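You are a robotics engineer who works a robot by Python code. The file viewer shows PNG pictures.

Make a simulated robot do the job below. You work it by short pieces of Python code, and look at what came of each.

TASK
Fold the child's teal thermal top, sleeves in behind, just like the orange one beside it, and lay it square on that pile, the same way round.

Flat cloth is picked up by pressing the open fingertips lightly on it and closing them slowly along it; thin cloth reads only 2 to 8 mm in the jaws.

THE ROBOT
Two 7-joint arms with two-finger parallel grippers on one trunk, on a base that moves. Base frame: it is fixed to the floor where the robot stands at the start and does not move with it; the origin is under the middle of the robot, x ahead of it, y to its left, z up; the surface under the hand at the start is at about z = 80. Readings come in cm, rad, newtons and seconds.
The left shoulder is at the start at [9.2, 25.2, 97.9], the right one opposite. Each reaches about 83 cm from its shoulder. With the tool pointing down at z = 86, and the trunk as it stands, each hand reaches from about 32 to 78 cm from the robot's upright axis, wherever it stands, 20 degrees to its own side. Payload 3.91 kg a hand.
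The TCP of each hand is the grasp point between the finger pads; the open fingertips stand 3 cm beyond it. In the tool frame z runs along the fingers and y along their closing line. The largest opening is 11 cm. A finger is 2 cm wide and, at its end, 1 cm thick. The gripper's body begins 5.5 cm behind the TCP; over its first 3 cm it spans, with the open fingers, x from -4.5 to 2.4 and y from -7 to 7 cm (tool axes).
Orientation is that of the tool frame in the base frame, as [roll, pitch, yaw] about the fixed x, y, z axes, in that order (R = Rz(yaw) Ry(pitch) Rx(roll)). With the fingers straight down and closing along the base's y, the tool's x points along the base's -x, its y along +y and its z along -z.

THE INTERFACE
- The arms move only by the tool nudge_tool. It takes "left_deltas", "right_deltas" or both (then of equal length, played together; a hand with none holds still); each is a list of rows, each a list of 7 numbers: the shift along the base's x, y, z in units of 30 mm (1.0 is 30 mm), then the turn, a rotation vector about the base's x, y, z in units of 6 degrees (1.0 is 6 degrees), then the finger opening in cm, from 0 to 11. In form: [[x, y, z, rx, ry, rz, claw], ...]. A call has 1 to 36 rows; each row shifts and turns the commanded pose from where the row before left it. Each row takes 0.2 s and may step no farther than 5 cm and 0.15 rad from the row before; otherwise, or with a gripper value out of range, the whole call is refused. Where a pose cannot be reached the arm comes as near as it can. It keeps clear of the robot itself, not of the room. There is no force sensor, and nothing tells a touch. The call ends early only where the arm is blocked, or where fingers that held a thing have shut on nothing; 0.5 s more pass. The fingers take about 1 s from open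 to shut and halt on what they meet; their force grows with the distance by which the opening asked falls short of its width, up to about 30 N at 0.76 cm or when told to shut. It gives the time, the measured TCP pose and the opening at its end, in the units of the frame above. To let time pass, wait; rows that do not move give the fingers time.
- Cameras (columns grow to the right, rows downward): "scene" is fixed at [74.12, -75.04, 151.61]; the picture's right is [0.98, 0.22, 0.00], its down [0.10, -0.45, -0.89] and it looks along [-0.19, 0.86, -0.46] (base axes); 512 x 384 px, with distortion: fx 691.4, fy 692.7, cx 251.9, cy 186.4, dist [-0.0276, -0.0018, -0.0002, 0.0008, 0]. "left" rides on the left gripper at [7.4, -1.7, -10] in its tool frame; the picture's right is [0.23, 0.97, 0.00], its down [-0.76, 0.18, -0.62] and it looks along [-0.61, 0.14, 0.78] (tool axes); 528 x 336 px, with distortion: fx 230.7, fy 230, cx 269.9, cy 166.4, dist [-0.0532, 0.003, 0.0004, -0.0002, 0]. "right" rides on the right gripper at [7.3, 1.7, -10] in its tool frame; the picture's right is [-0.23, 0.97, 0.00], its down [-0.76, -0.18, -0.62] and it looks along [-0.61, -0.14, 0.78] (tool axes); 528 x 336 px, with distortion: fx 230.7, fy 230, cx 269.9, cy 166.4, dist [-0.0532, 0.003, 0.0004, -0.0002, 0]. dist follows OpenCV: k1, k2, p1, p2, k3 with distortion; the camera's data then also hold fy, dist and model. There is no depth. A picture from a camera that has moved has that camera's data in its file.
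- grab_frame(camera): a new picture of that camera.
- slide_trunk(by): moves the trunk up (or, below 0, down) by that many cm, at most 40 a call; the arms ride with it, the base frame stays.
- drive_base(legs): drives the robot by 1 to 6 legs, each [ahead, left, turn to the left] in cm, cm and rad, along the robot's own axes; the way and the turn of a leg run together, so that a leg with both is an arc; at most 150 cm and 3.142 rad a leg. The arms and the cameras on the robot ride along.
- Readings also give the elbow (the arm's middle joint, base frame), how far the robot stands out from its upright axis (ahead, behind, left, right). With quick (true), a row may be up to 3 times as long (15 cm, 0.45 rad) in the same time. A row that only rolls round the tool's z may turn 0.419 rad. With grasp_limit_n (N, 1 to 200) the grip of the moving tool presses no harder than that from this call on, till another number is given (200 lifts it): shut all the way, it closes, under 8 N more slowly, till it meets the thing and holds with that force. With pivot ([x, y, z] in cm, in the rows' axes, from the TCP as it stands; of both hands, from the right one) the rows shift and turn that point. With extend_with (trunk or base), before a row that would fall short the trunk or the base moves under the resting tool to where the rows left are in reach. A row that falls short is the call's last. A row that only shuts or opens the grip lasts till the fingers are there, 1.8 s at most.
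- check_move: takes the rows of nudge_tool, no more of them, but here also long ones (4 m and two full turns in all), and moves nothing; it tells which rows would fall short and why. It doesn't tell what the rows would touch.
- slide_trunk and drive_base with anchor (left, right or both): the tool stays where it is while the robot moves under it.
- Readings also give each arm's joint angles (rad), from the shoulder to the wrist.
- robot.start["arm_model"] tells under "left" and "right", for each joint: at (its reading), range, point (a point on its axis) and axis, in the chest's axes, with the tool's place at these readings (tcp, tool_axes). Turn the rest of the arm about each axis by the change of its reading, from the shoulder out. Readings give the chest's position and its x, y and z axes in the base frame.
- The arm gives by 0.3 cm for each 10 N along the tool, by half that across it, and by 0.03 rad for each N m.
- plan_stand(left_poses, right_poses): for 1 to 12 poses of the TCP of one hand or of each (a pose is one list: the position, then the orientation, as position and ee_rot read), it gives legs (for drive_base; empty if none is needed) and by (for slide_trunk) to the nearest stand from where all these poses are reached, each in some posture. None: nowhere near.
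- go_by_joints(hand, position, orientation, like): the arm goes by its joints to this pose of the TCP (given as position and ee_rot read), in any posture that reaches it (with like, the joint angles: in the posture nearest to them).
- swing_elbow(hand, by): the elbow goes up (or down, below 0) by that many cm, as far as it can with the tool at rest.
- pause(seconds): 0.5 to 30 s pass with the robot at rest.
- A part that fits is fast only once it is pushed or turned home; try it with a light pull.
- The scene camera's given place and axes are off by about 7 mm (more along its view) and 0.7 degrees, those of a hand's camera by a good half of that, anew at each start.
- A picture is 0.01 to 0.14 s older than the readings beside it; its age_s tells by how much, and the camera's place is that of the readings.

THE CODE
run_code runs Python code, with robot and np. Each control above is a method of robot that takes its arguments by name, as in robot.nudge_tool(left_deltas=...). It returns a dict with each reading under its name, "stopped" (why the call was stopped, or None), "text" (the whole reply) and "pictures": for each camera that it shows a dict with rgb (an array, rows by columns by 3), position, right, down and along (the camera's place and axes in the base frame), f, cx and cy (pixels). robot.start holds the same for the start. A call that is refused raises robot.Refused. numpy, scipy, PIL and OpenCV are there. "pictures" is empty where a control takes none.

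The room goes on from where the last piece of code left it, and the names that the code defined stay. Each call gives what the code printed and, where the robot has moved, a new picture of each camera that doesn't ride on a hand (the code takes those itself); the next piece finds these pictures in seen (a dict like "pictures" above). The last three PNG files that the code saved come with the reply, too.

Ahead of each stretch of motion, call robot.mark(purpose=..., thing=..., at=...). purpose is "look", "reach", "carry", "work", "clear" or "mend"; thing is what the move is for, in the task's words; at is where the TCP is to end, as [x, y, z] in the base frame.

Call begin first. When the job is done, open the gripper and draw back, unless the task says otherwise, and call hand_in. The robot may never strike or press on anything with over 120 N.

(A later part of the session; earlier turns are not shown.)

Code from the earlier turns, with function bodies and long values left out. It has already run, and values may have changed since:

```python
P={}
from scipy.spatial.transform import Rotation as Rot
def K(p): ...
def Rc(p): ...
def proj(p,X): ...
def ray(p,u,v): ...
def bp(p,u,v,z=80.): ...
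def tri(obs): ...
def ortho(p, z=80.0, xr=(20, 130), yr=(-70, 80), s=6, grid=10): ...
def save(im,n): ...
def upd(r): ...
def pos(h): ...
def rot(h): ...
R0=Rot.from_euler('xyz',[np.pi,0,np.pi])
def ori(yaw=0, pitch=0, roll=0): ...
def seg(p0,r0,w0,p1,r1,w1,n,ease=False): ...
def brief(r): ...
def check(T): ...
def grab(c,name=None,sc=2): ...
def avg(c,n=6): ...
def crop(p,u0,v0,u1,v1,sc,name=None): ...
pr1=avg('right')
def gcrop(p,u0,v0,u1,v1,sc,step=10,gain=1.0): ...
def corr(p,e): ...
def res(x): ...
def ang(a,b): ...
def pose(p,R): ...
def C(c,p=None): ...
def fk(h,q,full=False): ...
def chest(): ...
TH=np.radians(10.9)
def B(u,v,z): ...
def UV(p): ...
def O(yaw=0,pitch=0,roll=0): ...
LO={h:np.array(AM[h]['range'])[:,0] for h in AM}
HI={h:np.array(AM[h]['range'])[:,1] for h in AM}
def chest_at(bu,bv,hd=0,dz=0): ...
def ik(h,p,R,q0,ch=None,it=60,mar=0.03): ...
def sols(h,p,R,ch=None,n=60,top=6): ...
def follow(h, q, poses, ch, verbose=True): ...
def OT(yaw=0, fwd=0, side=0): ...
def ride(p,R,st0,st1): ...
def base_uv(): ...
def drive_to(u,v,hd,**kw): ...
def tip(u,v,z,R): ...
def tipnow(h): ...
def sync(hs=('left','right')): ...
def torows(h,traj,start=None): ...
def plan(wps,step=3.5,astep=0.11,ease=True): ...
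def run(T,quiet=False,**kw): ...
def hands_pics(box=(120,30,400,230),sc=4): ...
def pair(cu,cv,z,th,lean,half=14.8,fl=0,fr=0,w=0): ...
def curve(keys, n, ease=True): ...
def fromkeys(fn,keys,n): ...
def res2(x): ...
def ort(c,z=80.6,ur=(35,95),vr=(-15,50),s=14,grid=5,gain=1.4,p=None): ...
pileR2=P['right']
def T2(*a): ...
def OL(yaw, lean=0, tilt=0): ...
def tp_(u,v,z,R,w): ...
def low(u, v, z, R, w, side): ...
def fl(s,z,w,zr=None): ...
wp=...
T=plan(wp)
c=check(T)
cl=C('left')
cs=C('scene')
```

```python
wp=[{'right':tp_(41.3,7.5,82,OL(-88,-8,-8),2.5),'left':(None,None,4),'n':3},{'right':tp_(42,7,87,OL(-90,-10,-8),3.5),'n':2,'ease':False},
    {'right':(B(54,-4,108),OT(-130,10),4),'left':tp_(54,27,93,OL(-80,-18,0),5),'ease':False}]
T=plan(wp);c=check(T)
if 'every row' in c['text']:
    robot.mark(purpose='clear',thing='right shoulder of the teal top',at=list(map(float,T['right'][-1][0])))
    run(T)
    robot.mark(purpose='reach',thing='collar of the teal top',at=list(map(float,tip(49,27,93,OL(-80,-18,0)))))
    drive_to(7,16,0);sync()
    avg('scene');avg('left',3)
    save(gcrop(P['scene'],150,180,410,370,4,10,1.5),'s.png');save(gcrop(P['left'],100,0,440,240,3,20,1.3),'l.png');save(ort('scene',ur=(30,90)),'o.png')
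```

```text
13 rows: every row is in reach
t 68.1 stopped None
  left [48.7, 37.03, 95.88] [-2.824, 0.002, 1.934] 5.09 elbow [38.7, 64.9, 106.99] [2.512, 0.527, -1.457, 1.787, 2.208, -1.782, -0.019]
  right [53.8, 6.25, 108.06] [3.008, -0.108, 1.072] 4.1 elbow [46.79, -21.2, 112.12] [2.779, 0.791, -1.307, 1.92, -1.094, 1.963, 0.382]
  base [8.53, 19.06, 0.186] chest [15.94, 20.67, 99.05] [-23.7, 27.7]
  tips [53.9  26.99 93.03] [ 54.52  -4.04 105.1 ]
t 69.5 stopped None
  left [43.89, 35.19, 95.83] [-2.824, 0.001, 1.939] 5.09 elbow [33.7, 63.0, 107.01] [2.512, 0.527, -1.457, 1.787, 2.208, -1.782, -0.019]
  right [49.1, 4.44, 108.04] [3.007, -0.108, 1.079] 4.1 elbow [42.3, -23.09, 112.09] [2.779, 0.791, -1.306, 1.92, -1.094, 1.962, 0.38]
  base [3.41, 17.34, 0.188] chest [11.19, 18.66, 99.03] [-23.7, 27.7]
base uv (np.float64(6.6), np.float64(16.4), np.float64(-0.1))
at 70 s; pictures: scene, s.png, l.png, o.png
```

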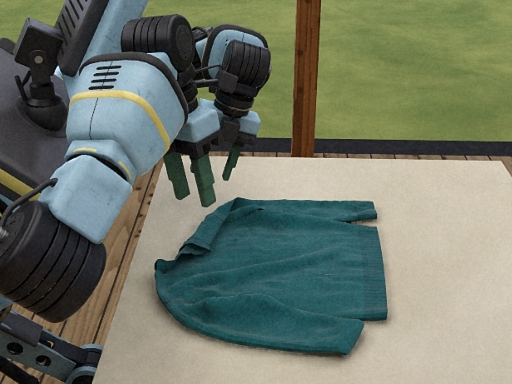

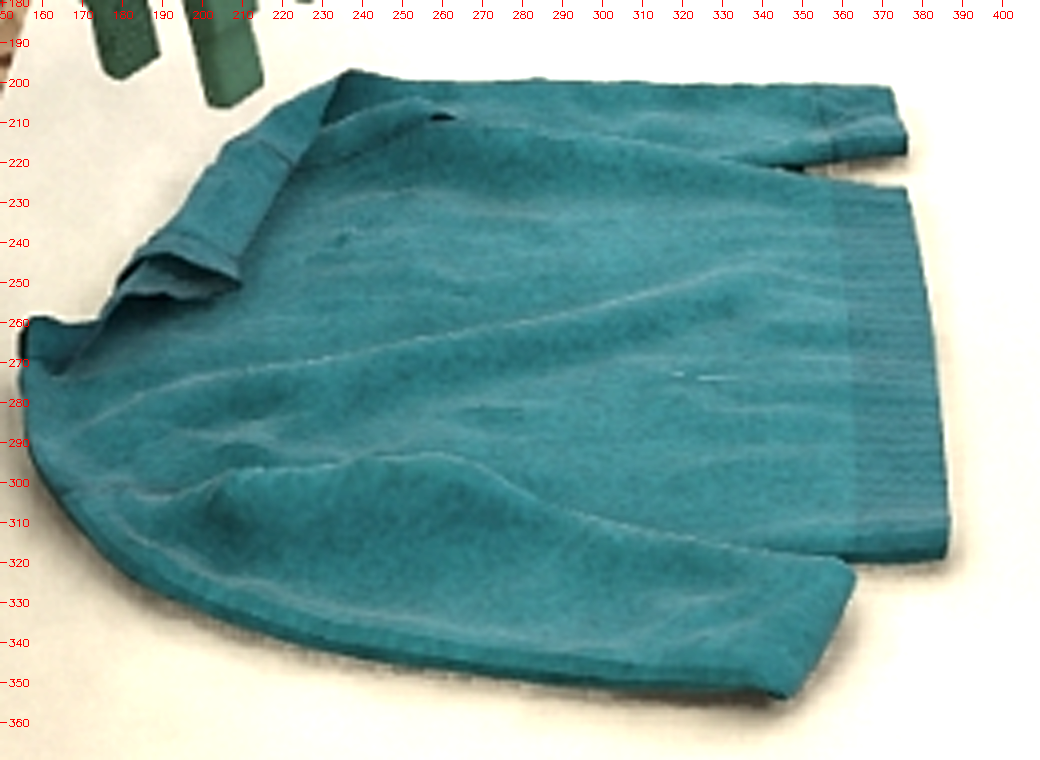

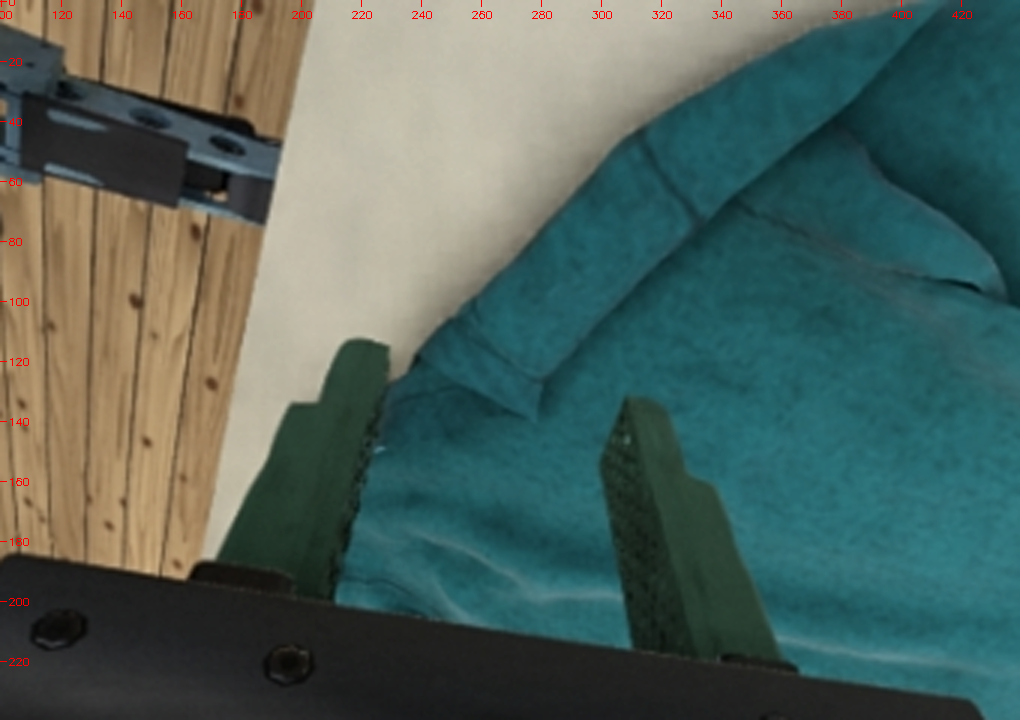

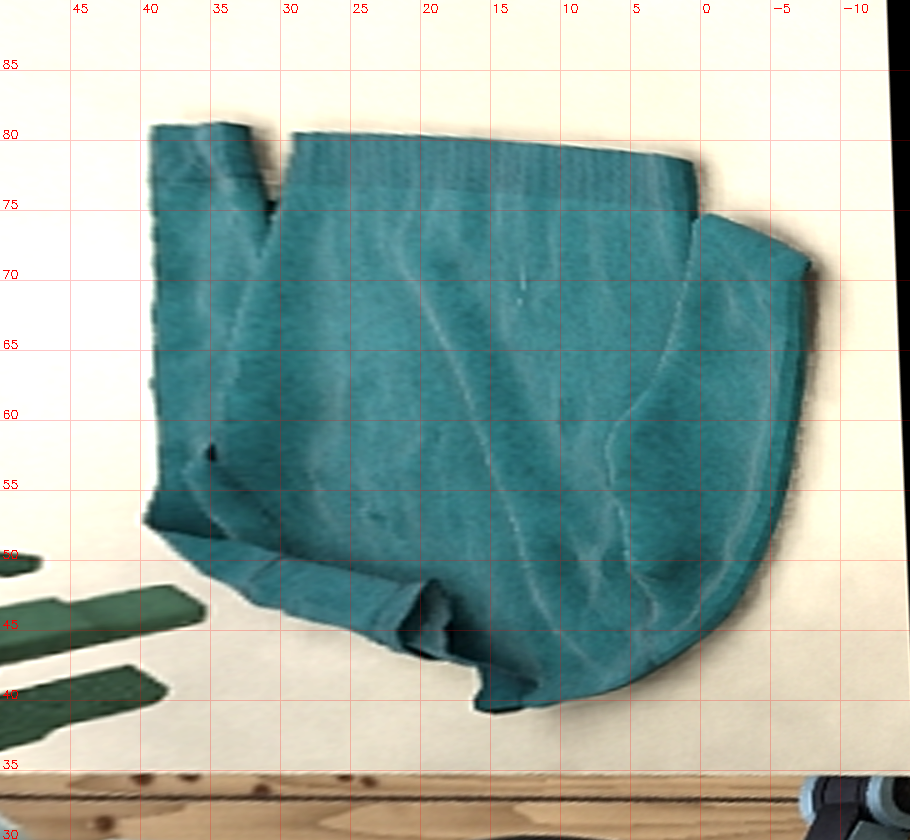

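```python
print('corner');T2(('scene',209.7,250.7),('left',278,139))
print('collar seam at edge');T2(('scene',209.5,244.5),('left',280,126))
print('shoulder');T2(('scene',224.3,221),('left',333,73))
cs=C('scene');cl=C('left')
for name,uv in[('front rim',(198,245.5)),('front rim2',(188,243)),('back rim',(195,254)),('back rim2',(184,252))]:
    print(name,[(z,UV(bp(cs,*uv,z))[:2].round(1).tolist(),proj(cl,bp(cs,*uv,z)).round(0).tolist()) for z in(81,81.5,82,82.5,83)])
save(gcrop(P['left'],215,85,315,165,10,10,1.7),'l.png');save(gcrop(P['scene'],148,215,238,295,11,10,1.9),'s.png')
```

```text
corner
[48.9 18.8 80.8] [[1.3, 0.1], [-1.6, -0.7]]
collar seam at edge
[48.5 20.7 80.9] [[0.2, 0.0], [-0.3, -0.1]]
shoulder
[50.7 29.1 81. ] [[0.2, -0.0], [-0.3, -0.1]]
front rim [(81, [46.4, 20.2], [263.0, 121.0]), (81.5, [46.5, 19.4], [260.0, 128.0]), (82, [46.5, 18.6], [257.0, 134.0]), (82.5, [46.6, 17.9], [254.0, 141.0]), (83, [46.7, 17.1], [251.0, 148.0])]
front rim2 [(81, [44.4, 20.9], [252.0, 108.0]), (81.5, [44.5, 20.2], [249.0, 115.0]), (82, [44.6, 19.4], [246.0, 122.0]), (82.5, [44.7, 18.6], [243.0, 129.0]), (83, [44.8, 17.9], [240.0, 136.0])]
back rim [(81, [46.1, 17.3], [253.0, 137.0]), (81.5, [46.2, 16.6], [250.0, 143.0]), (82, [46.3, 15.8], [248.0, 149.0]), (82.5, [46.4, 15.1], [245.0, 155.0]), (83, [46.5, 14.4], [242.0, 162.0])]
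back rim2 [(81, [44.0, 17.9], [241.0, 126.0]), (81.5, [44.1, 17.1], [238.0, 132.0]), (82, [44.2, 16.4], [236.0, 139.0]), (82.5, [44.3, 15.7], [233.0, 145.0]), (83, [44.4, 14.9], [230.0, 151.0])]
at 70 s; pictures: l.png, s.png
```

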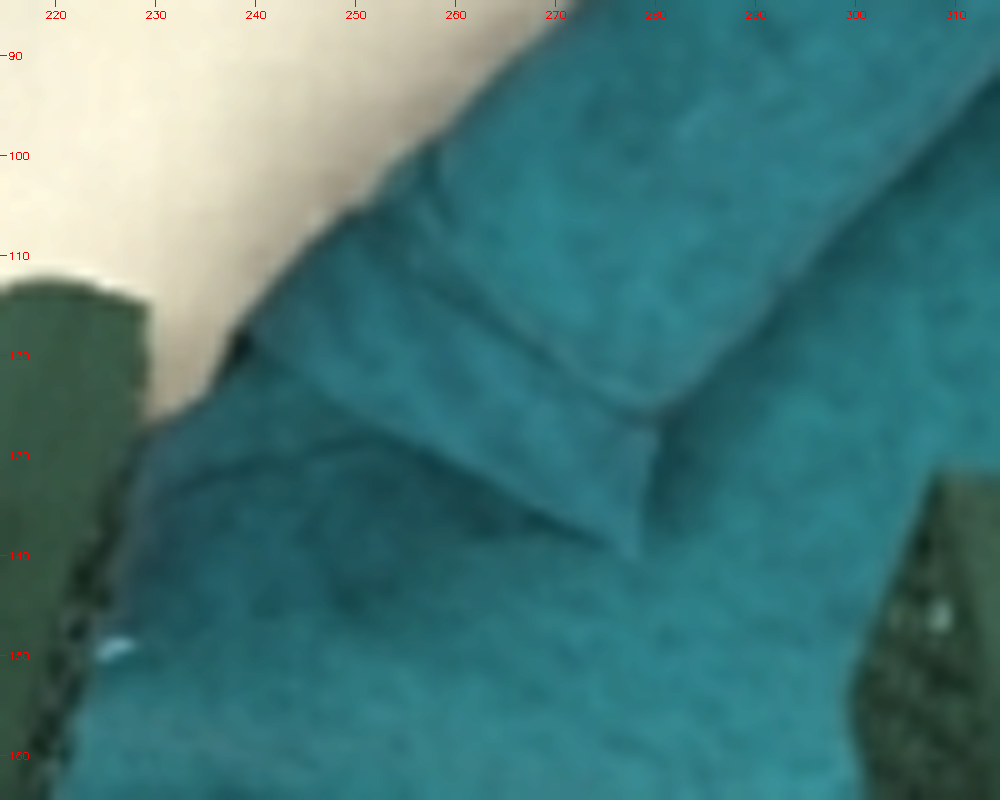

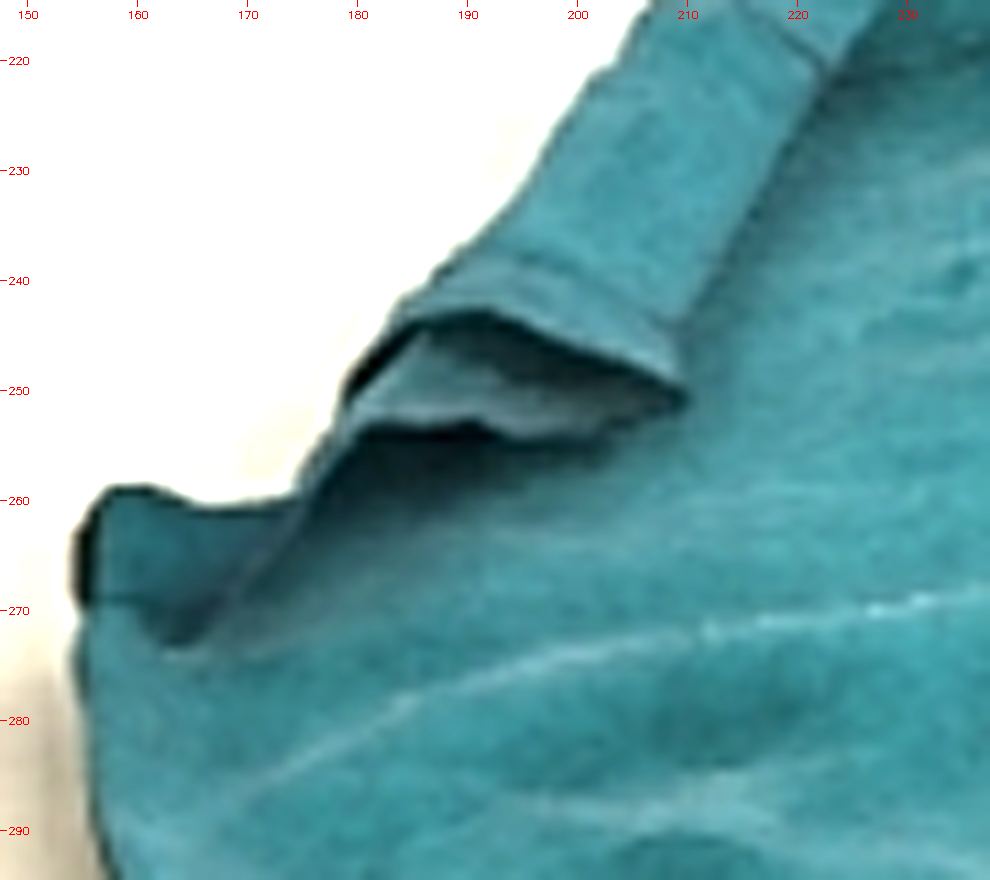

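```python
wp=[{'left':tp_(47.6,19.5,85.5,OT(-180,-25),6),'ease':False},{'left':tp_(46.9,18.7,81.15,OT(-180,-25),6),'n':4},{'left':tp_(46.9,18.8,81.1,OT(-180,-25),0),'n':9,'ease':False},{'left':tp_(46.9,18.8,81.15,OT(-180,-25),0),'n':2}]
flipw=[{'left':tp_(45.5,19.3,85.5,OT(-180,-12),0),'n':4,'ease':False},{'left':tp_(41.2,20.3,86.3,OT(-180,3),0),'n':4,'ease':False},{'left':tp_(38.6,21,82.5,OT(-180,10),0),'n':4}]
check(plan(wp+flipw,astep=0.14))
T=plan(wp,astep=0.14);c=check(T)
if 'every row' in c['text']:
    robot.mark(purpose='mend',thing='turned-over left collar corner of the teal top',at=list(map(float,T['left'][-1][0])))
    run(T);save(gcrop(avg('left',3),100,0,440,240,3,20,1.4),'l.png');save(gcrop(avg('scene',3),130,170,410,370,4,10,1.5),'s.png')
```

```text
40 rows: every row is in reach
28 rows: every row is in reach
t 82.1 stopped None
  left [43.66, 27.61, 83.85] [-3.14, 0.436, 0.19] 0.0 elbow [38.72, 56.9, 97.61] [2.194, 0.309, -1.454, 1.733, 2.007, -1.735, -1.656]
  right [49.02, 4.42, 108.08] [3.007, -0.108, 1.079] 4.1 elbow [42.2, -23.11, 112.2] [2.777, 0.791, -1.307, 1.922, -1.096, 1.96, 0.38]
  base [3.39, 17.34, 0.188] chest [11.13, 18.63, 99.11] [-23.7, 27.7]
  tips [46.83 18.86 81.13] [ 49.49  -4.93 105.12]
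at 82 s; pictures: scene, l.png, s.png
```

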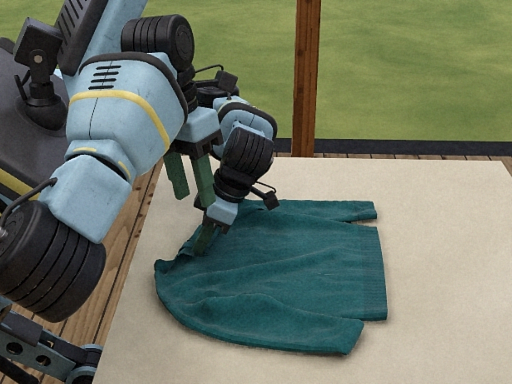

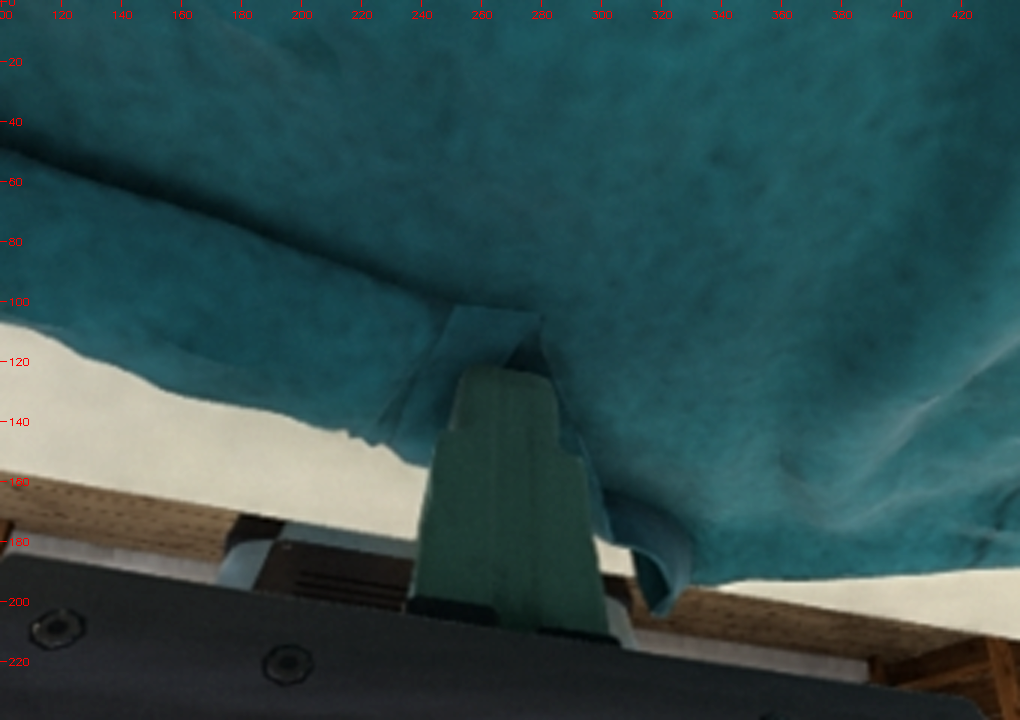

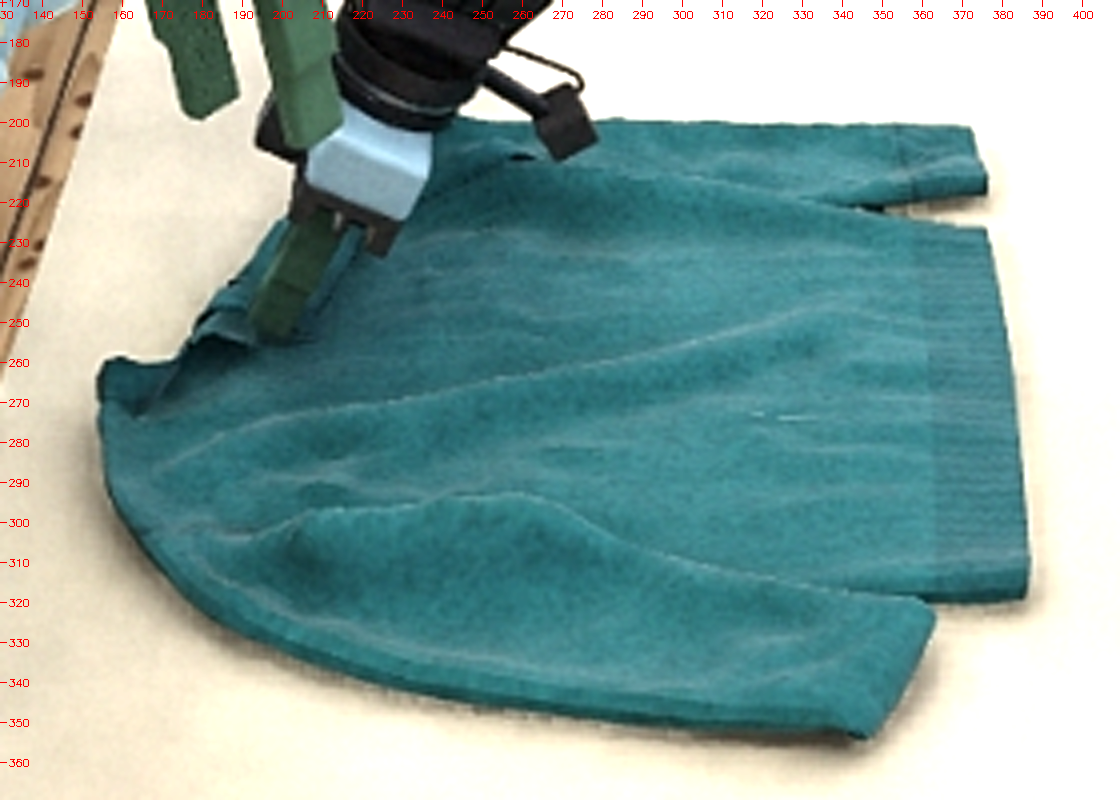

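```python
cl=C('left')
for uv in[(279,105),(251,102),(210,87),(160,65),(100,46),(225,146),(150,129),(100,107)]: print(uv,UV(bp(cl,*uv,81.0)).round(1),UV(bp(cl,*uv,81.6)).round(1))
RB=OT(-166,-6);RA=OL(-90,0,-15)
d=np.array([-0.96,0.27])
c0=np.array([49.2,24.3])
wp=[{'left':tp_(47.6,20.5,84,OT(-175,-18),3),'right':tp_(60,8,97,OL(-110,0,-8),3),'ease':False},
    {'left':tp_(*c0,83,RB,5.5),'right':tp_(71,21,85,RA,3),'ease':False},
    {'left':tp_(*c0,80.1,RB,5.5),'right':tp_(71,21,80.0,RA,3),'n':4}]
check(plan(wp+[{'left':tp_(*(c0+10*d),80.2,RB,5.5)}]))
```

```text
(279, 105) [49.8 18.9 81. ] [50.5 19.  81.6]
(251, 102) [49.6 20.5 81. ] [50.2 20.5 81.6]
(210, 87) [50.  22.8 81. ] [50.7 22.7 81.6]
(160, 65) [50.8 25.3 81. ] [51.4 25.  81.6]
(100, 46) [51.2 28.1 81. ] [51.8 27.6 81.6]
(225, 146) [44.1 21.7 81. ] [45.1 21.6 81.6]
(150, 129) [44.4 27.3 81. ] [45.4 26.8 81.6]
(100, 107) [46.  30.2 81. ] [46.9 29.6 81.6]
19 rows: every row is in reach
at 82 s; pictures: scene
```

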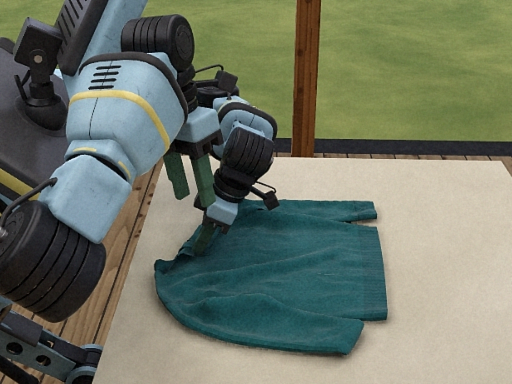

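```python
RB=OT(-167,0)
wp=[{'left':tp_(47.6,20.5,84,OT(-175,-16),3),'right':tp_(60,8,97,OL(-110,0,-8),3),'ease':False},
    {'left':tp_(*c0,83,RB,5.5),'right':tp_(71,21,85,RA,3),'ease':False},
    {'left':tp_(*c0,80.1,RB,5.5),'right':tp_(71,21,80.1,RA,3),'n':4}]
T=plan(wp);c=check(plan(wp+[{'left':tp_(*(c0+10*d),80.2,RB,5.5)}]))
if 'every row' in c['text']:
    robot.mark(purpose='mend',thing='brush the turned-over left shoulder of the teal top flat',at=list(map(float,T['left'][-1][0])))
    run(T);save(gcrop(avg('left',3),100,0,440,240,3,20,1.4),'l.png');save(gcrop(avg('right',3),100,0,440,240,3,20,1.4),'r.png')
```

```text
19 rows: every row is in reach
t 85.8 stopped None
  left [43.71, 33.24, 83.25] [3.142, 0.002, 0.417] 5.5 elbow [35.21, 62.89, 100.62] [2.302, 0.513, -1.524, 2.084, 1.684, -1.613, -1.339]
  right [65.85, 33.29, 83.31] [3.14, -0.26, 1.759] 3.01 elbow [49.7, 2.99, 98.59] [2.227, 0.01, -1.447, 0.902, -1.475, 1.473, -0.681]
  base [3.39, 17.33, 0.188] chest [11.11, 18.61, 99.05] [-23.7, 27.7]
  tips [49.2  24.37 80.25] [70.96 21.01 80.41]
at 86 s; pictures: scene, l.png, r.png
```

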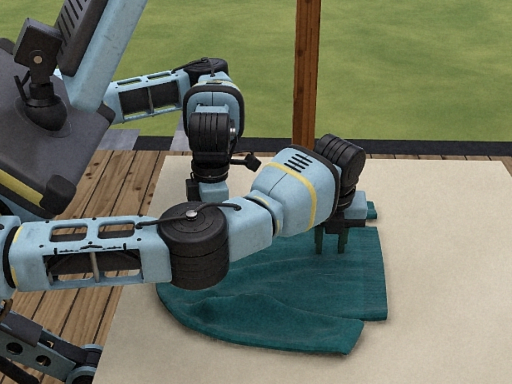

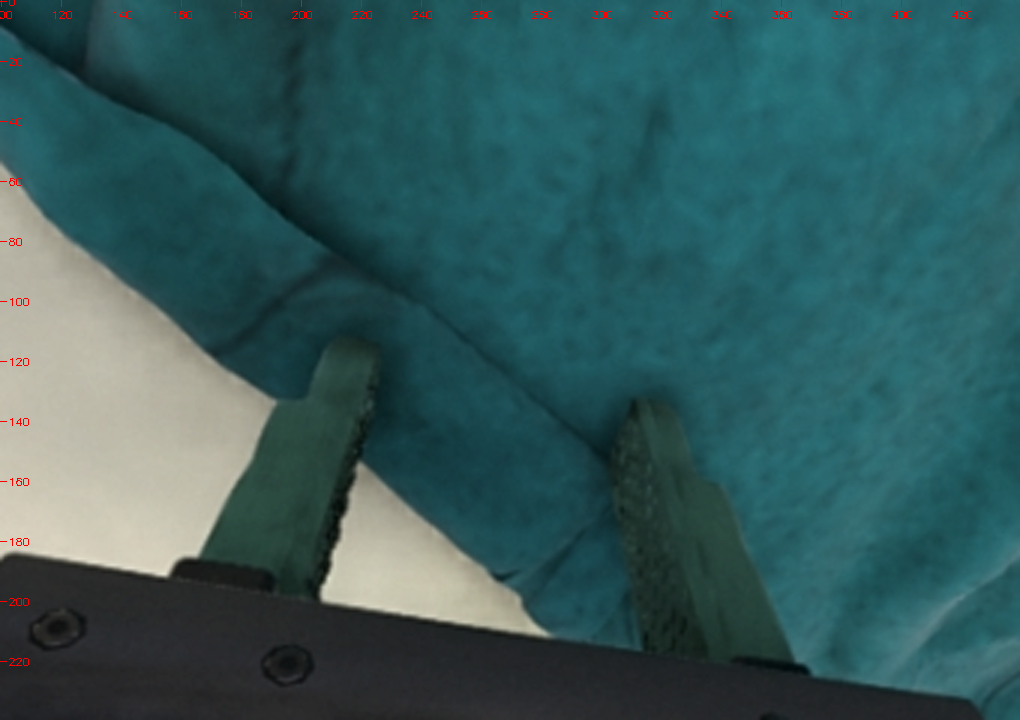

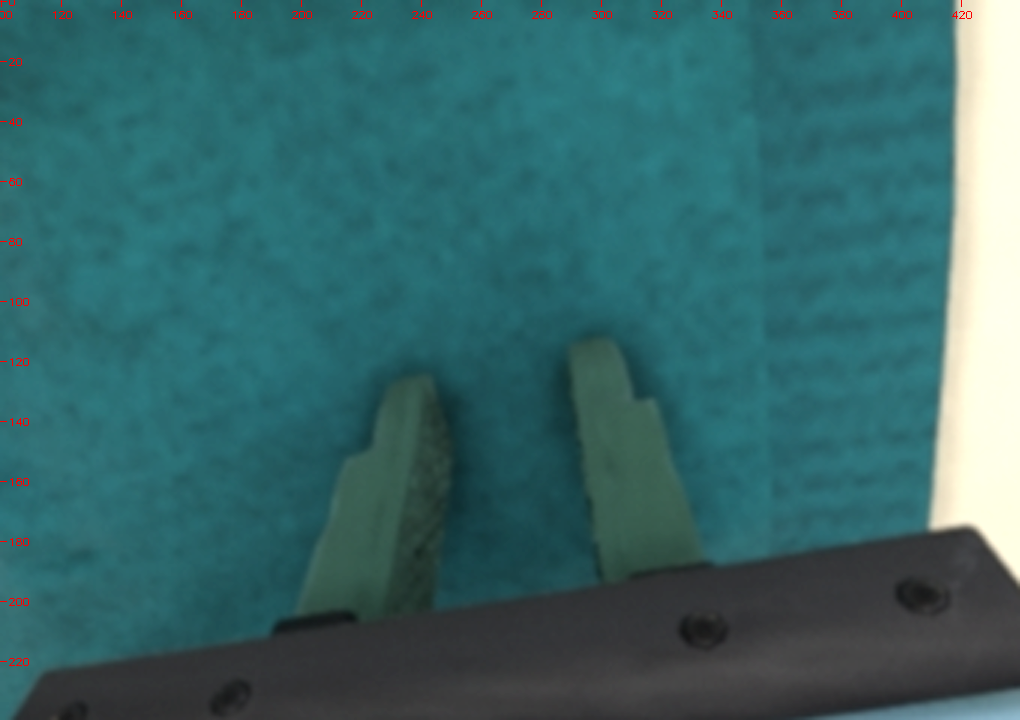

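```python
RB=OT(-193,0);c0=np.array([49.1,24.4])
wp=[{'left':tp_(*c0,81.6,OT(-173,0),5.5),'n':1},{'left':tp_(*c0,81.6,OT(-190,0),5.5),'ease':False},{'left':tp_(*c0,80.1,RB,5.5),'n':3},{'left':tp_(*(c0+4*d),80.1,RB,5.5),'n':6}]
T=plan(wp);c=check(T)
if 'every row' in c['text']:
    run(T);save(gcrop(avg('left',3),60,0,440,240,3,20,1.4),'l.png')
```

```text
13 rows: every row is in reach
t 88.7 stopped None
  left [39.75, 33.64, 83.24] [-3.141, -0.011, -0.042] 5.5 elbow [34.4, 63.99, 100.2] [2.283, 0.555, -1.492, 2.238, 1.677, -1.625, -1.686]
  right [65.8, 33.31, 83.31] [-3.14, -0.26, 1.758] 3.01 elbow [49.59, 3.01, 98.7] [2.225, 0.009, -1.447, 0.901, -1.475, 1.473, -0.682]
  base [3.39, 17.34, 0.188] chest [11.09, 18.61, 99.15] [-23.7, 27.7]
  tips [45.43 25.51 80.24] [70.91 21.04 80.41]
at 89 s; pictures: scene, l.png
```

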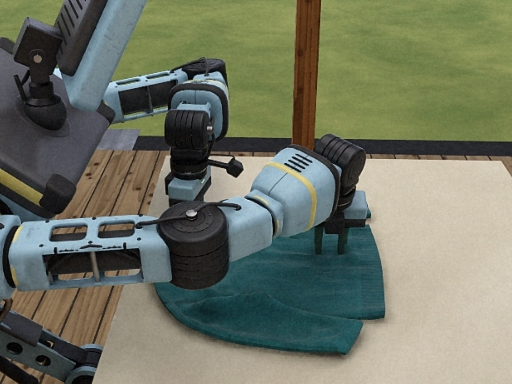

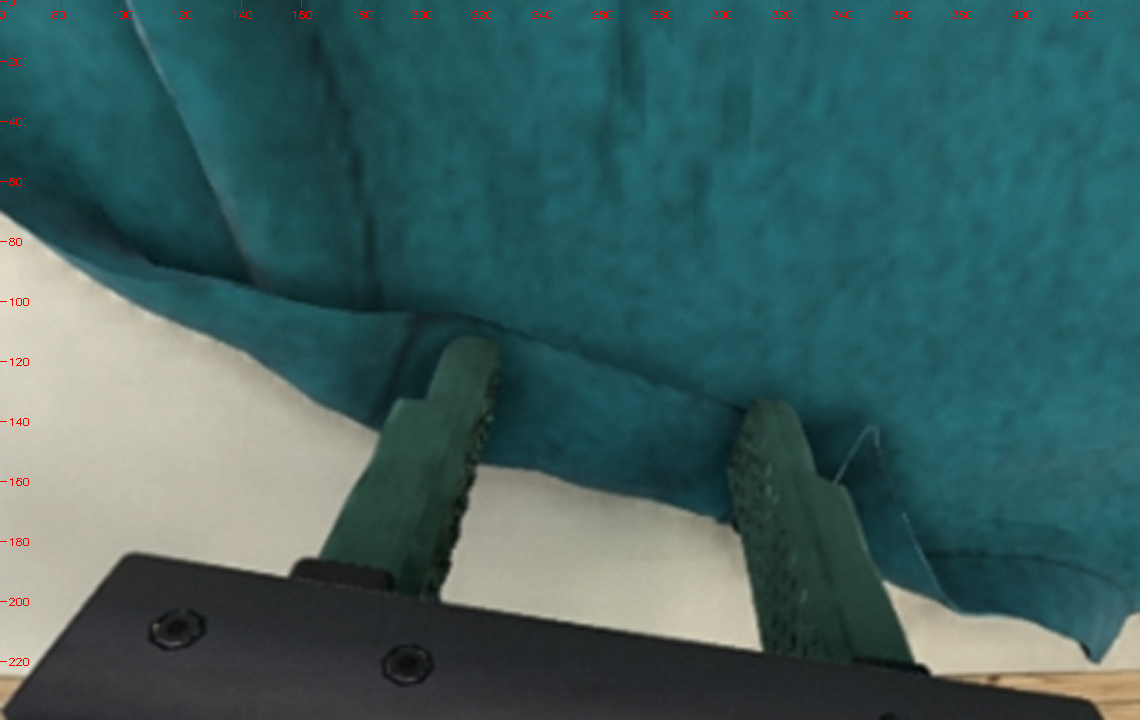

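```python
T=plan([{'left':tp_(*(c0+10.5*d),80.1,RB,5.5),'n':8}]);c=check(T)
if 'every row' in c['text']:
    run(T);save(gcrop(avg('left',3),60,0,440,240,3,20,1.4),'l.png')
```

```text
8 rows: every row is in reach
t 91.3 stopped None
  left [33.15, 34.21, 83.06] [3.14, -0.003, -0.04] 5.5 elbow [33.49, 65.1, 100.6] [2.292, 0.597, -1.485, 2.459, 1.71, -1.602, -1.503]
  right [65.81, 33.33, 83.31] [-3.14, -0.262, 1.76] 3.01 elbow [49.61, 3.1, 98.71] [2.22, 0.009, -1.447, 0.895, -1.473, 1.471, -0.686]
  base [3.39, 17.34, 0.188] chest [11.05, 18.61, 99.29] [-23.7, 27.7]
  tips [39.03 27.32 80.06] [70.92 21.06 80.41]
at 91 s; pictures: scene, l.png
```

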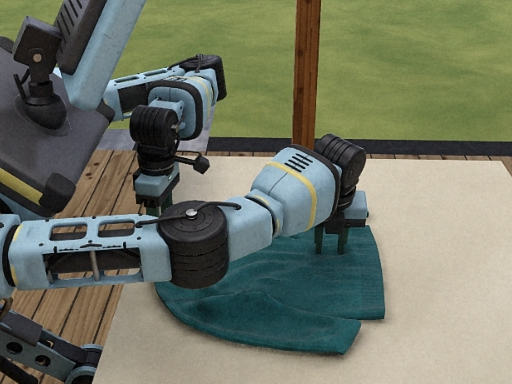

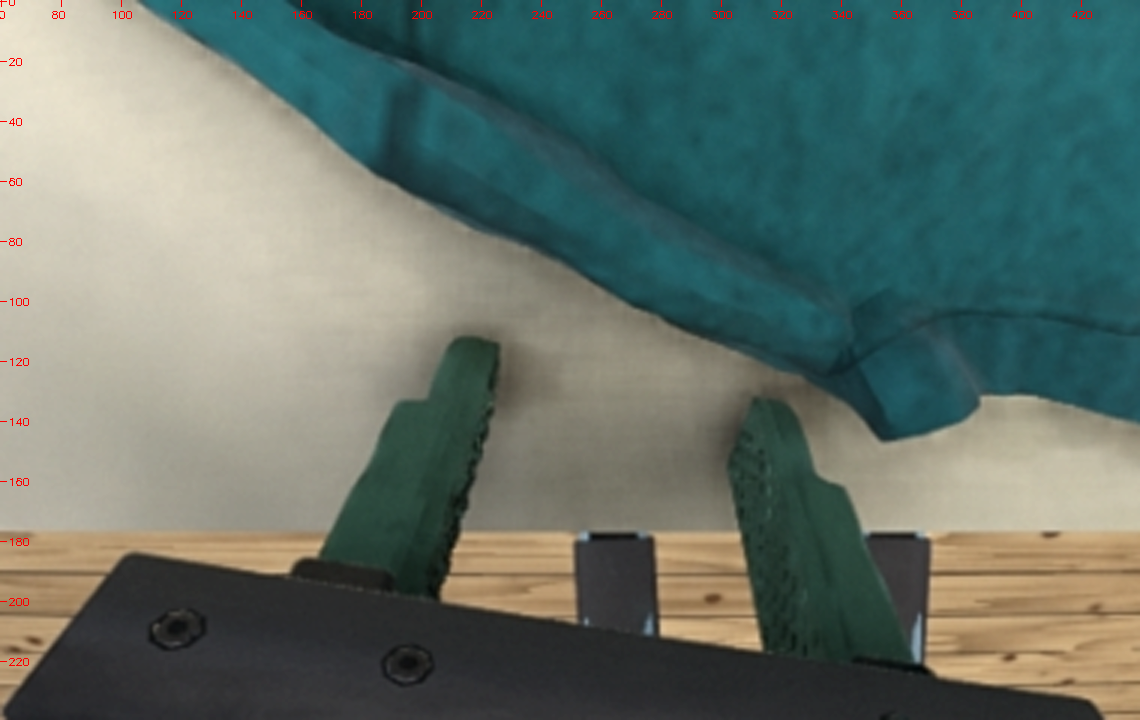

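```python
wp=[{'left':tp_(39.5,27.5,85,RB,5.5),'right':tp_(70.5,20.5,85,RA,3),'n':2,'ease':False},
    {'left':(B(50,38,104),OT(-180,0),6),'right':(B(68,12,112),OT(-140,18),6),'ease':False}]
T=plan(wp);c=check(T)
if 'every row' in c['text']:
    robot.mark(purpose='clear',thing='teal top, face down',at=list(map(float,T['left'][-1][0])))
    run(T);avg('scene');avg('left',3);avg('right',3)
    save(gcrop(P['scene'],130,170,410,370,4,10,1.5),'s.png');save(ort('left',ur=(30,90)),'l.png');save(ort('scene',ur=(30,90)),'o.png')
```

```text
11 rows: every row is in reach
t 94.1 stopped None
  left [41.98, 46.89, 103.91] [3.14, -0.002, 0.185] 6.11 elbow [25.91, 69.5, 109.3] [2.662, 0.805, -1.326, 1.892, 2.08, -1.979, -1.911]
  right [64.47, 24.57, 112.06] [2.938, -0.242, 0.909] 6.02 elbow [44.98, -0.3, 115.79] [2.775, 0.082, -1.454, 0.925, -1.454, 1.822, 0.176]
  base [3.39, 17.33, 0.188] chest [11.17, 18.63, 99.01] [-23.7, 27.7]
  tips [ 50.1   38.1  100.91] [ 68.88  11.94 109.21]
at 94 s; pictures: scene, s.png, l.png, o.png
```

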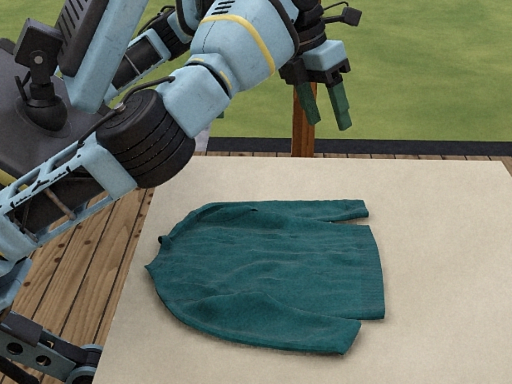

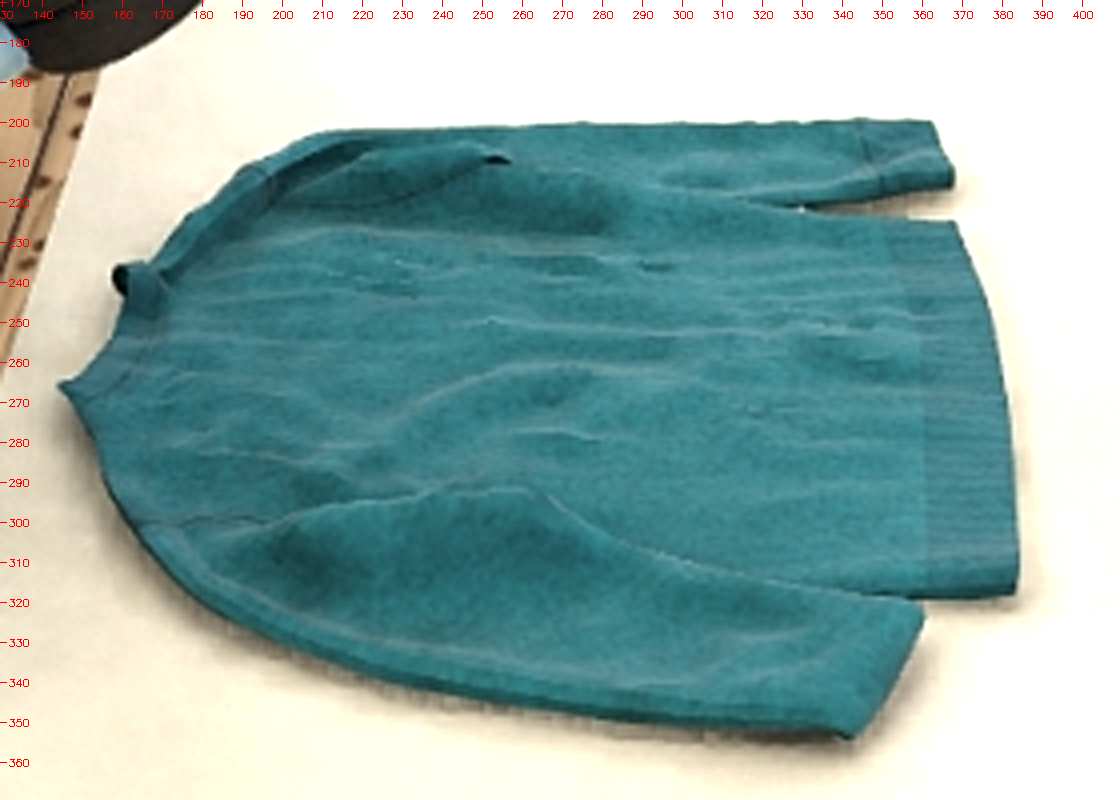

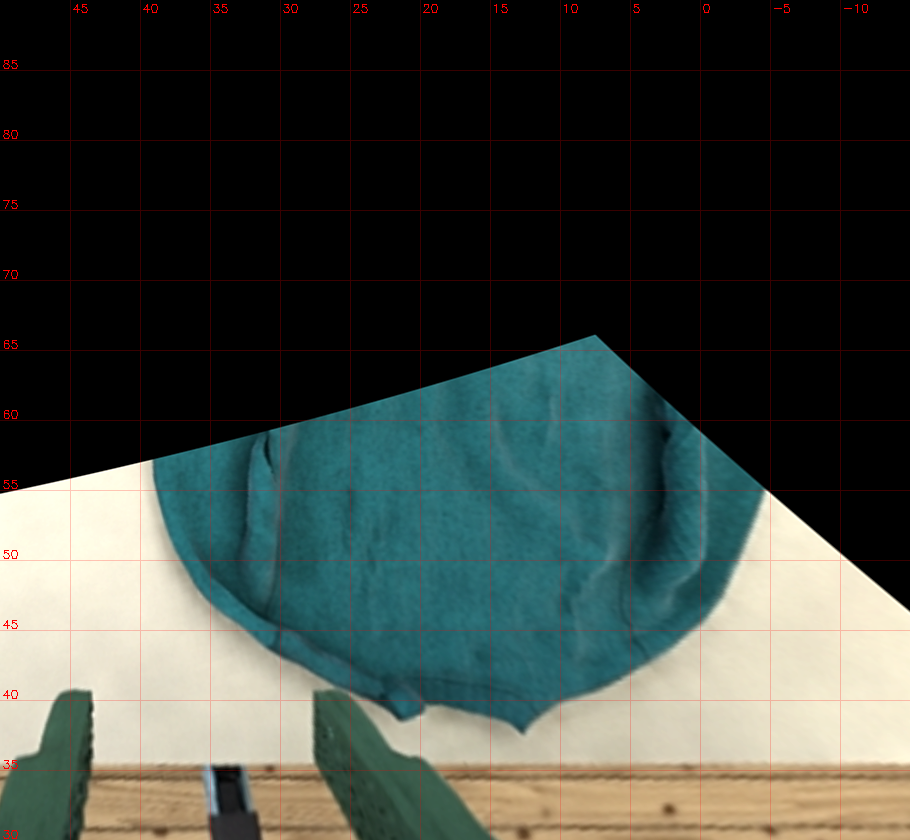

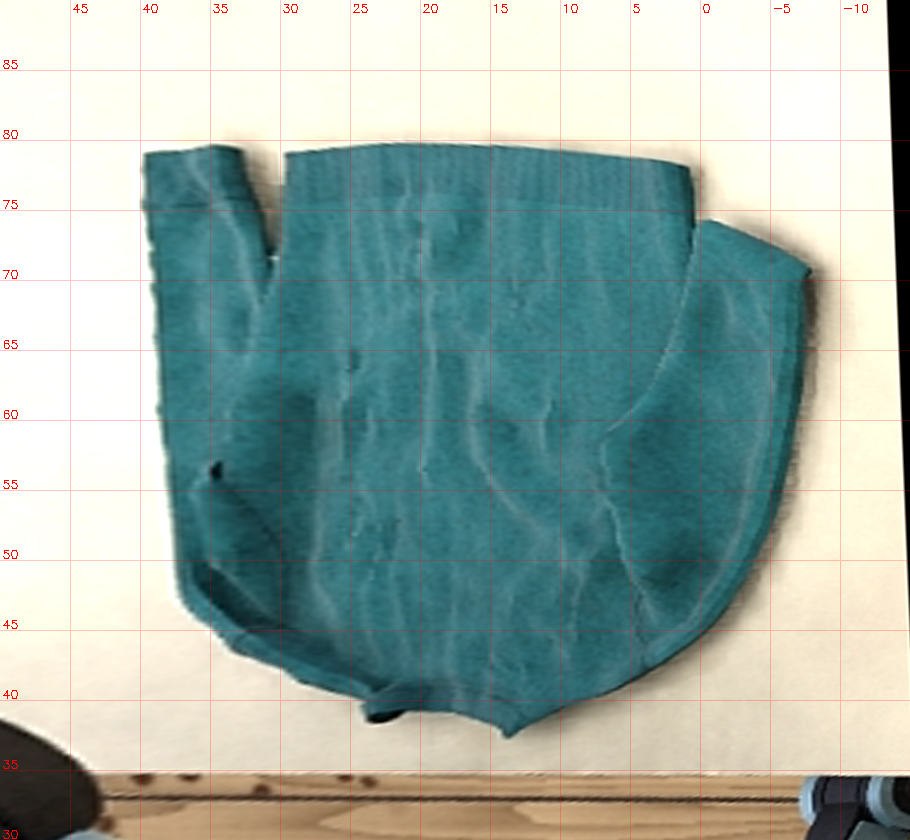

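```python
save(ort('right',z=83,ur=(58,90),vr=(-85,-53),s=26,gain=1.0,p=pr1,grid=2),'a.png')
save(ort('right',z=83,ur=(58,90),vr=(-85,-53),s=26,gain=1.0,p=pileR2,grid=2),'b.png')
def OS(yaw,fwd,side):
    # closing line about along V; fwd: lean about the closing line; side>0: fingers point to +V
    return Rot.from_euler('z',TH)*Rot.from_euler('x',side,degrees=True)*Rot.from_euler('y',-fwd,degrees=True)*Rot.from_euler('z',yaw,degrees=True)*R0
def evalst(st,jobs):
    ch=chest_at(*st);out=[]
    for h,poses in jobs:
        q=np.array([2.3,0.4,-1.5,1.5,1.6,-1.6,-1.7]) if h=='left' else np.array([2.3,0.4,-1.5,1.5,-1.5,1.5,1.2])
        for p,R,_ in poses:
            q,e,el=ik(h,p,R,q,ch);out.append((e,q[1],q[3],min((q-LO[h]).min(),(HI[h]-q).min())))
    o=np.array(out);return o[:,0].max().round(1),o[:,1].min().round(2),o[:,2].min().round(2),o[:,2].max().round(2),o[:,3].min().round(2)
jobsL=[('left',[tp_(51,36,80,OS(-180,0,0),0),tp_(51,15.5,82,OS(-180,0,25),0)]),('right',[tp_(76.5,28.5,80,OS(-180,20,0),0),tp_(76.5,21,81,OS(-180,20,45),0),tp_(74,34,80,OS(-180,20,0),0)])]
for st in[(6.6,16.4,0),(8,26,0),(8,18,10),(8,22,10),(8,14,18),(10,14,20),(10,18,15),(10,8,25)]: print(st,evalst(st,jobsL))
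```

```text
(6.6, 16.4, 0) (np.float64(9.5), np.float64(-0.3), np.float64(0.61), np.float64(2.15), np.float64(0.06))
(8, 26, 0) (np.float64(23.5), np.float64(-0.13), np.float64(0.97), np.float64(2.13), np.float64(0.28))
(8, 18, 10) (np.float64(0.0), np.float64(-0.33), np.float64(0.95), np.float64(2.01), np.float64(0.07))
(8, 22, 10) (np.float64(23.0), np.float64(0.06), np.float64(1.14), np.float64(2.09), np.float64(0.38))
(8, 14, 18) (np.float64(5.8), np.float64(-0.14), np.float64(1.03), np.float64(1.88), np.float64(0.17))
(10, 14, 20) (np.float64(13.3), np.float64(0.12), np.float64(1.19), np.float64(1.94), np.float64(0.37))
(10, 18, 15) (np.float64(22.7), np.float64(0.1), np.float64(1.22), np.float64(2.15), np.float64(0.37))
(10, 8, 25) (np.float64(0.0), np.float64(-0.33), np.float64(1.04), np.float64(1.84), np.float64(0.07))
at 94 s; pictures: a.png, b.png
```

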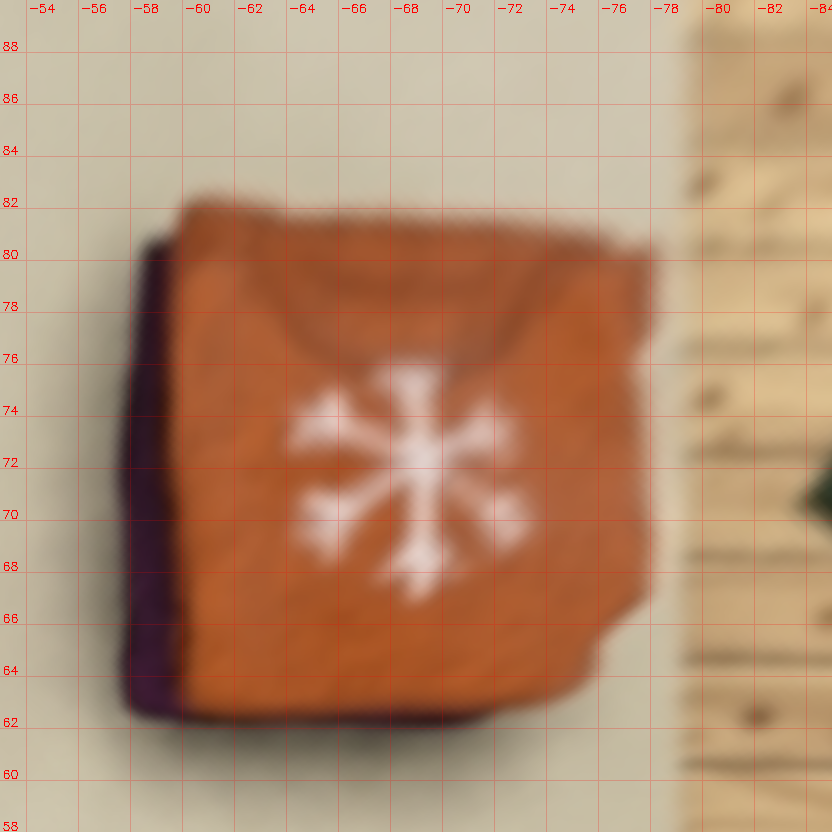

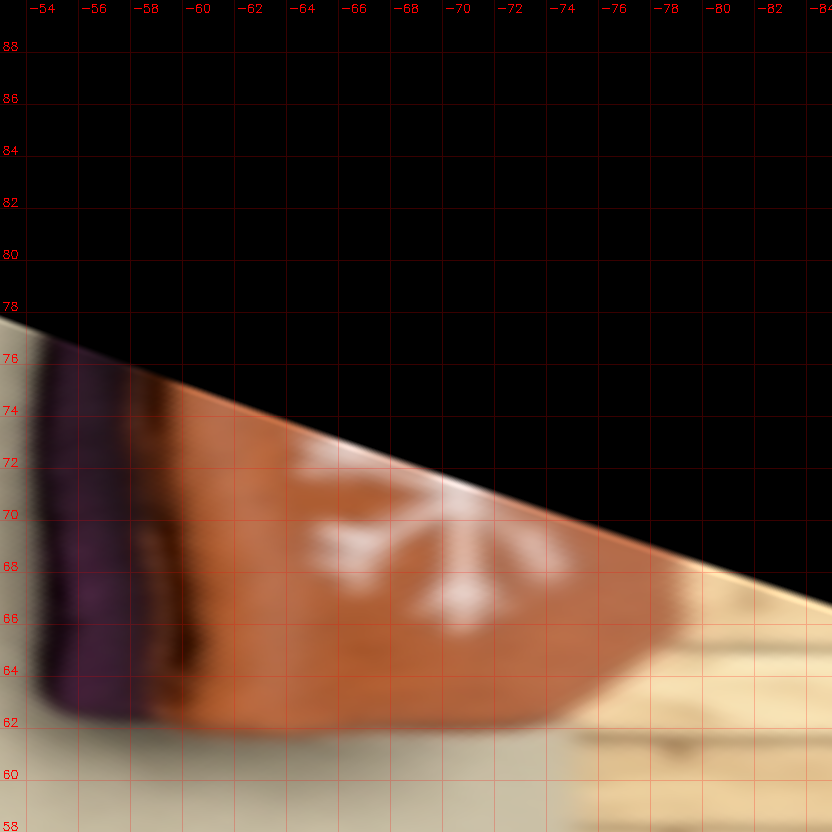

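```python
def evalst(st,jobs,v=False):
    ch=chest_at(*st);out=[]
    for h,poses in jobs:
        q=np.array([2.3,0.4,-1.5,1.5,1.6,-1.6,-1.7]) if h=='left' else np.array([2.3,0.4,-1.5,1.5,-1.5,1.5,1.2])
        for p,R,_ in poses:
            q,e,el=ik(h,p,R,q,ch);out.append((e,q[1],q[3],min((q-LO[h]).min(),(HI[h]-q).min())))
            if v:print('   ',h,UV(p).round(0),round(e,1),q.round(2),UV(el).round(0))
    o=np.array(out);return [float(x) for x in(o[:,0].max().round(1),o[:,1].min().round(2),o[:,2].min().round(2),o[:,2].max().round(2),o[:,3].min().round(2))]
jobsL=[('left',[tp_(51,36,80,OS(-180,0,0),0),tp_(51,15.5,82,OS(-180,0,10),0)]),('right',[tp_(76.5,28.5,80,OS(-180,15,0),0),tp_(76.5,21,81,OS(-180,15,40),0)])]
for st in[(8,26,0),(8,22,10),(10,24,8),(10,18,15)]: print(st,evalst(st,jobsL,True))
```

```text
left [51. 36. 83.] 0.0 [ 2.27  0.56 -1.5   2.09  1.66 -1.63 -1.61] [ 47.  67. 100.]
    left [51. 15. 85.] 0.0 [ 2.36 -0.18 -1.55  1.42  1.72 -1.76 -1.54] [ 49.  42. 103.]
    right [76. 29. 83.] 0.0 [ 2.29 -0.05 -1.61  0.89 -1.69  1.43  0.95] [ 50.   6. 100.]
    right [76. 19. 83.] 0.0 [ 2.05  0.5  -1.32  1.34 -1.46  1.02  0.83] [ 47. -13.  94.]
(8, 26, 0) [0.0, -0.18, 0.89, 2.09, 0.22]
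    left [51. 36. 83.] 0.0 [ 2.27  0.44 -1.51  1.97  1.65 -1.63 -1.79] [ 42.  65. 100.]
    left [51. 15. 85.] 0.0 [ 2.37 -0.28 -1.54  1.36  1.7  -1.76 -1.67] [ 45.  42. 103.]
    right [76. 29. 83.] 0.0 [ 2.3   0.16 -1.62  1.1  -1.71  1.46  1.12] [ 55.   2. 101.]
    right [76. 19. 83.] 0.0 [ 2.06  0.73 -1.36  1.54 -1.52  0.95  1.02] [ 51. -16.  95.]
(8, 22, 10) [0.0, -0.28, 1.1, 1.97, 0.12]
    left [51. 36. 83.] 0.0 [ 2.27  0.44 -1.5   2.05  1.66 -1.63 -1.67] [ 45.  66. 100.]
    left [51. 15. 85.] 0.0 [ 2.37 -0.29 -1.54  1.4   1.72 -1.76 -1.58] [ 48.  42. 103.]
    right [76. 29. 83.] 0.0 [ 2.31  0.2  -1.62  1.22 -1.71  1.47  1.17] [ 56.   1. 101.]
    right [76. 19. 83.] 0.0 [ 2.06  0.76 -1.37  1.61 -1.52  0.95  1.03] [ 51. -16.  95.]
(10, 24, 8) [0.0, -0.29, 1.22, 2.05, 0.11]
    left [51. 36. 83.] 0.0 [ 2.27  0.46 -1.51  1.99  1.65 -1.63 -1.86] [ 39.  64. 100.]
    left [51. 15. 85.] 0.0 [ 2.37 -0.25 -1.54  1.48  1.71 -1.75 -1.66] [ 45.  42. 103.]
    right [76. 29. 83.] 0.0 [ 2.31  0.23 -1.63  1.22 -1.71  1.49  1.26] [ 58.   0. 101.]
    right [76. 19. 83.] 0.0 [ 2.08  0.82 -1.41  1.7  -1.61  0.91  1.21] [ 55. -19.  95.]
(10, 18, 15) [0.0, -0.25, 1.22, 1.99, 0.15]
at 94 s; pictures: none, as the robot has not moved
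```

```python
jobsL=[('left',[tp_(51,36,80,OS(-180,0,0),0),tp_(51,15.5,82,OS(-180,0,3),0)]),('right',[tp_(76.5,28.5,80,OS(-180,15,0),0),tp_(76.5,21,81,OS(-180,15,40),0)])]
best=[]
for hd in(0,8,16,24):
    for bv in(8,11,14,17,20,23,26):
        o=evalst((8,bv,hd),jobsL)
        if o[0]<0.1:best.append((o[1],hd,bv,o))
for b in sorted(best,reverse=True)[:8]:print(b)
```

```text
(-0.03, 16, 11, [0.0, -0.03, 0.81, 1.93, 0.33])
(-0.09, 16, 14, [0.0, -0.09, 0.98, 1.92, 0.31])
(-0.09, 8, 20, [0.0, -0.09, 0.95, 2.03, 0.31])
(-0.09, 8, 17, [0.0, -0.09, 0.8, 2.05, 0.32])
(-0.1, 24, 8, [0.0, -0.1, 0.97, 1.77, 0.3])
(-0.1, 0, 26, [0.0, -0.1, 0.89, 2.09, 0.3])
(-0.16, 0, 23, [0.0, -0.16, 0.75, 2.13, 0.24])
(-0.18, 24, 11, [0.0, -0.18, 1.11, 1.77, 0.22])
at 94 s; pictures: none, as the robot has not moved
```

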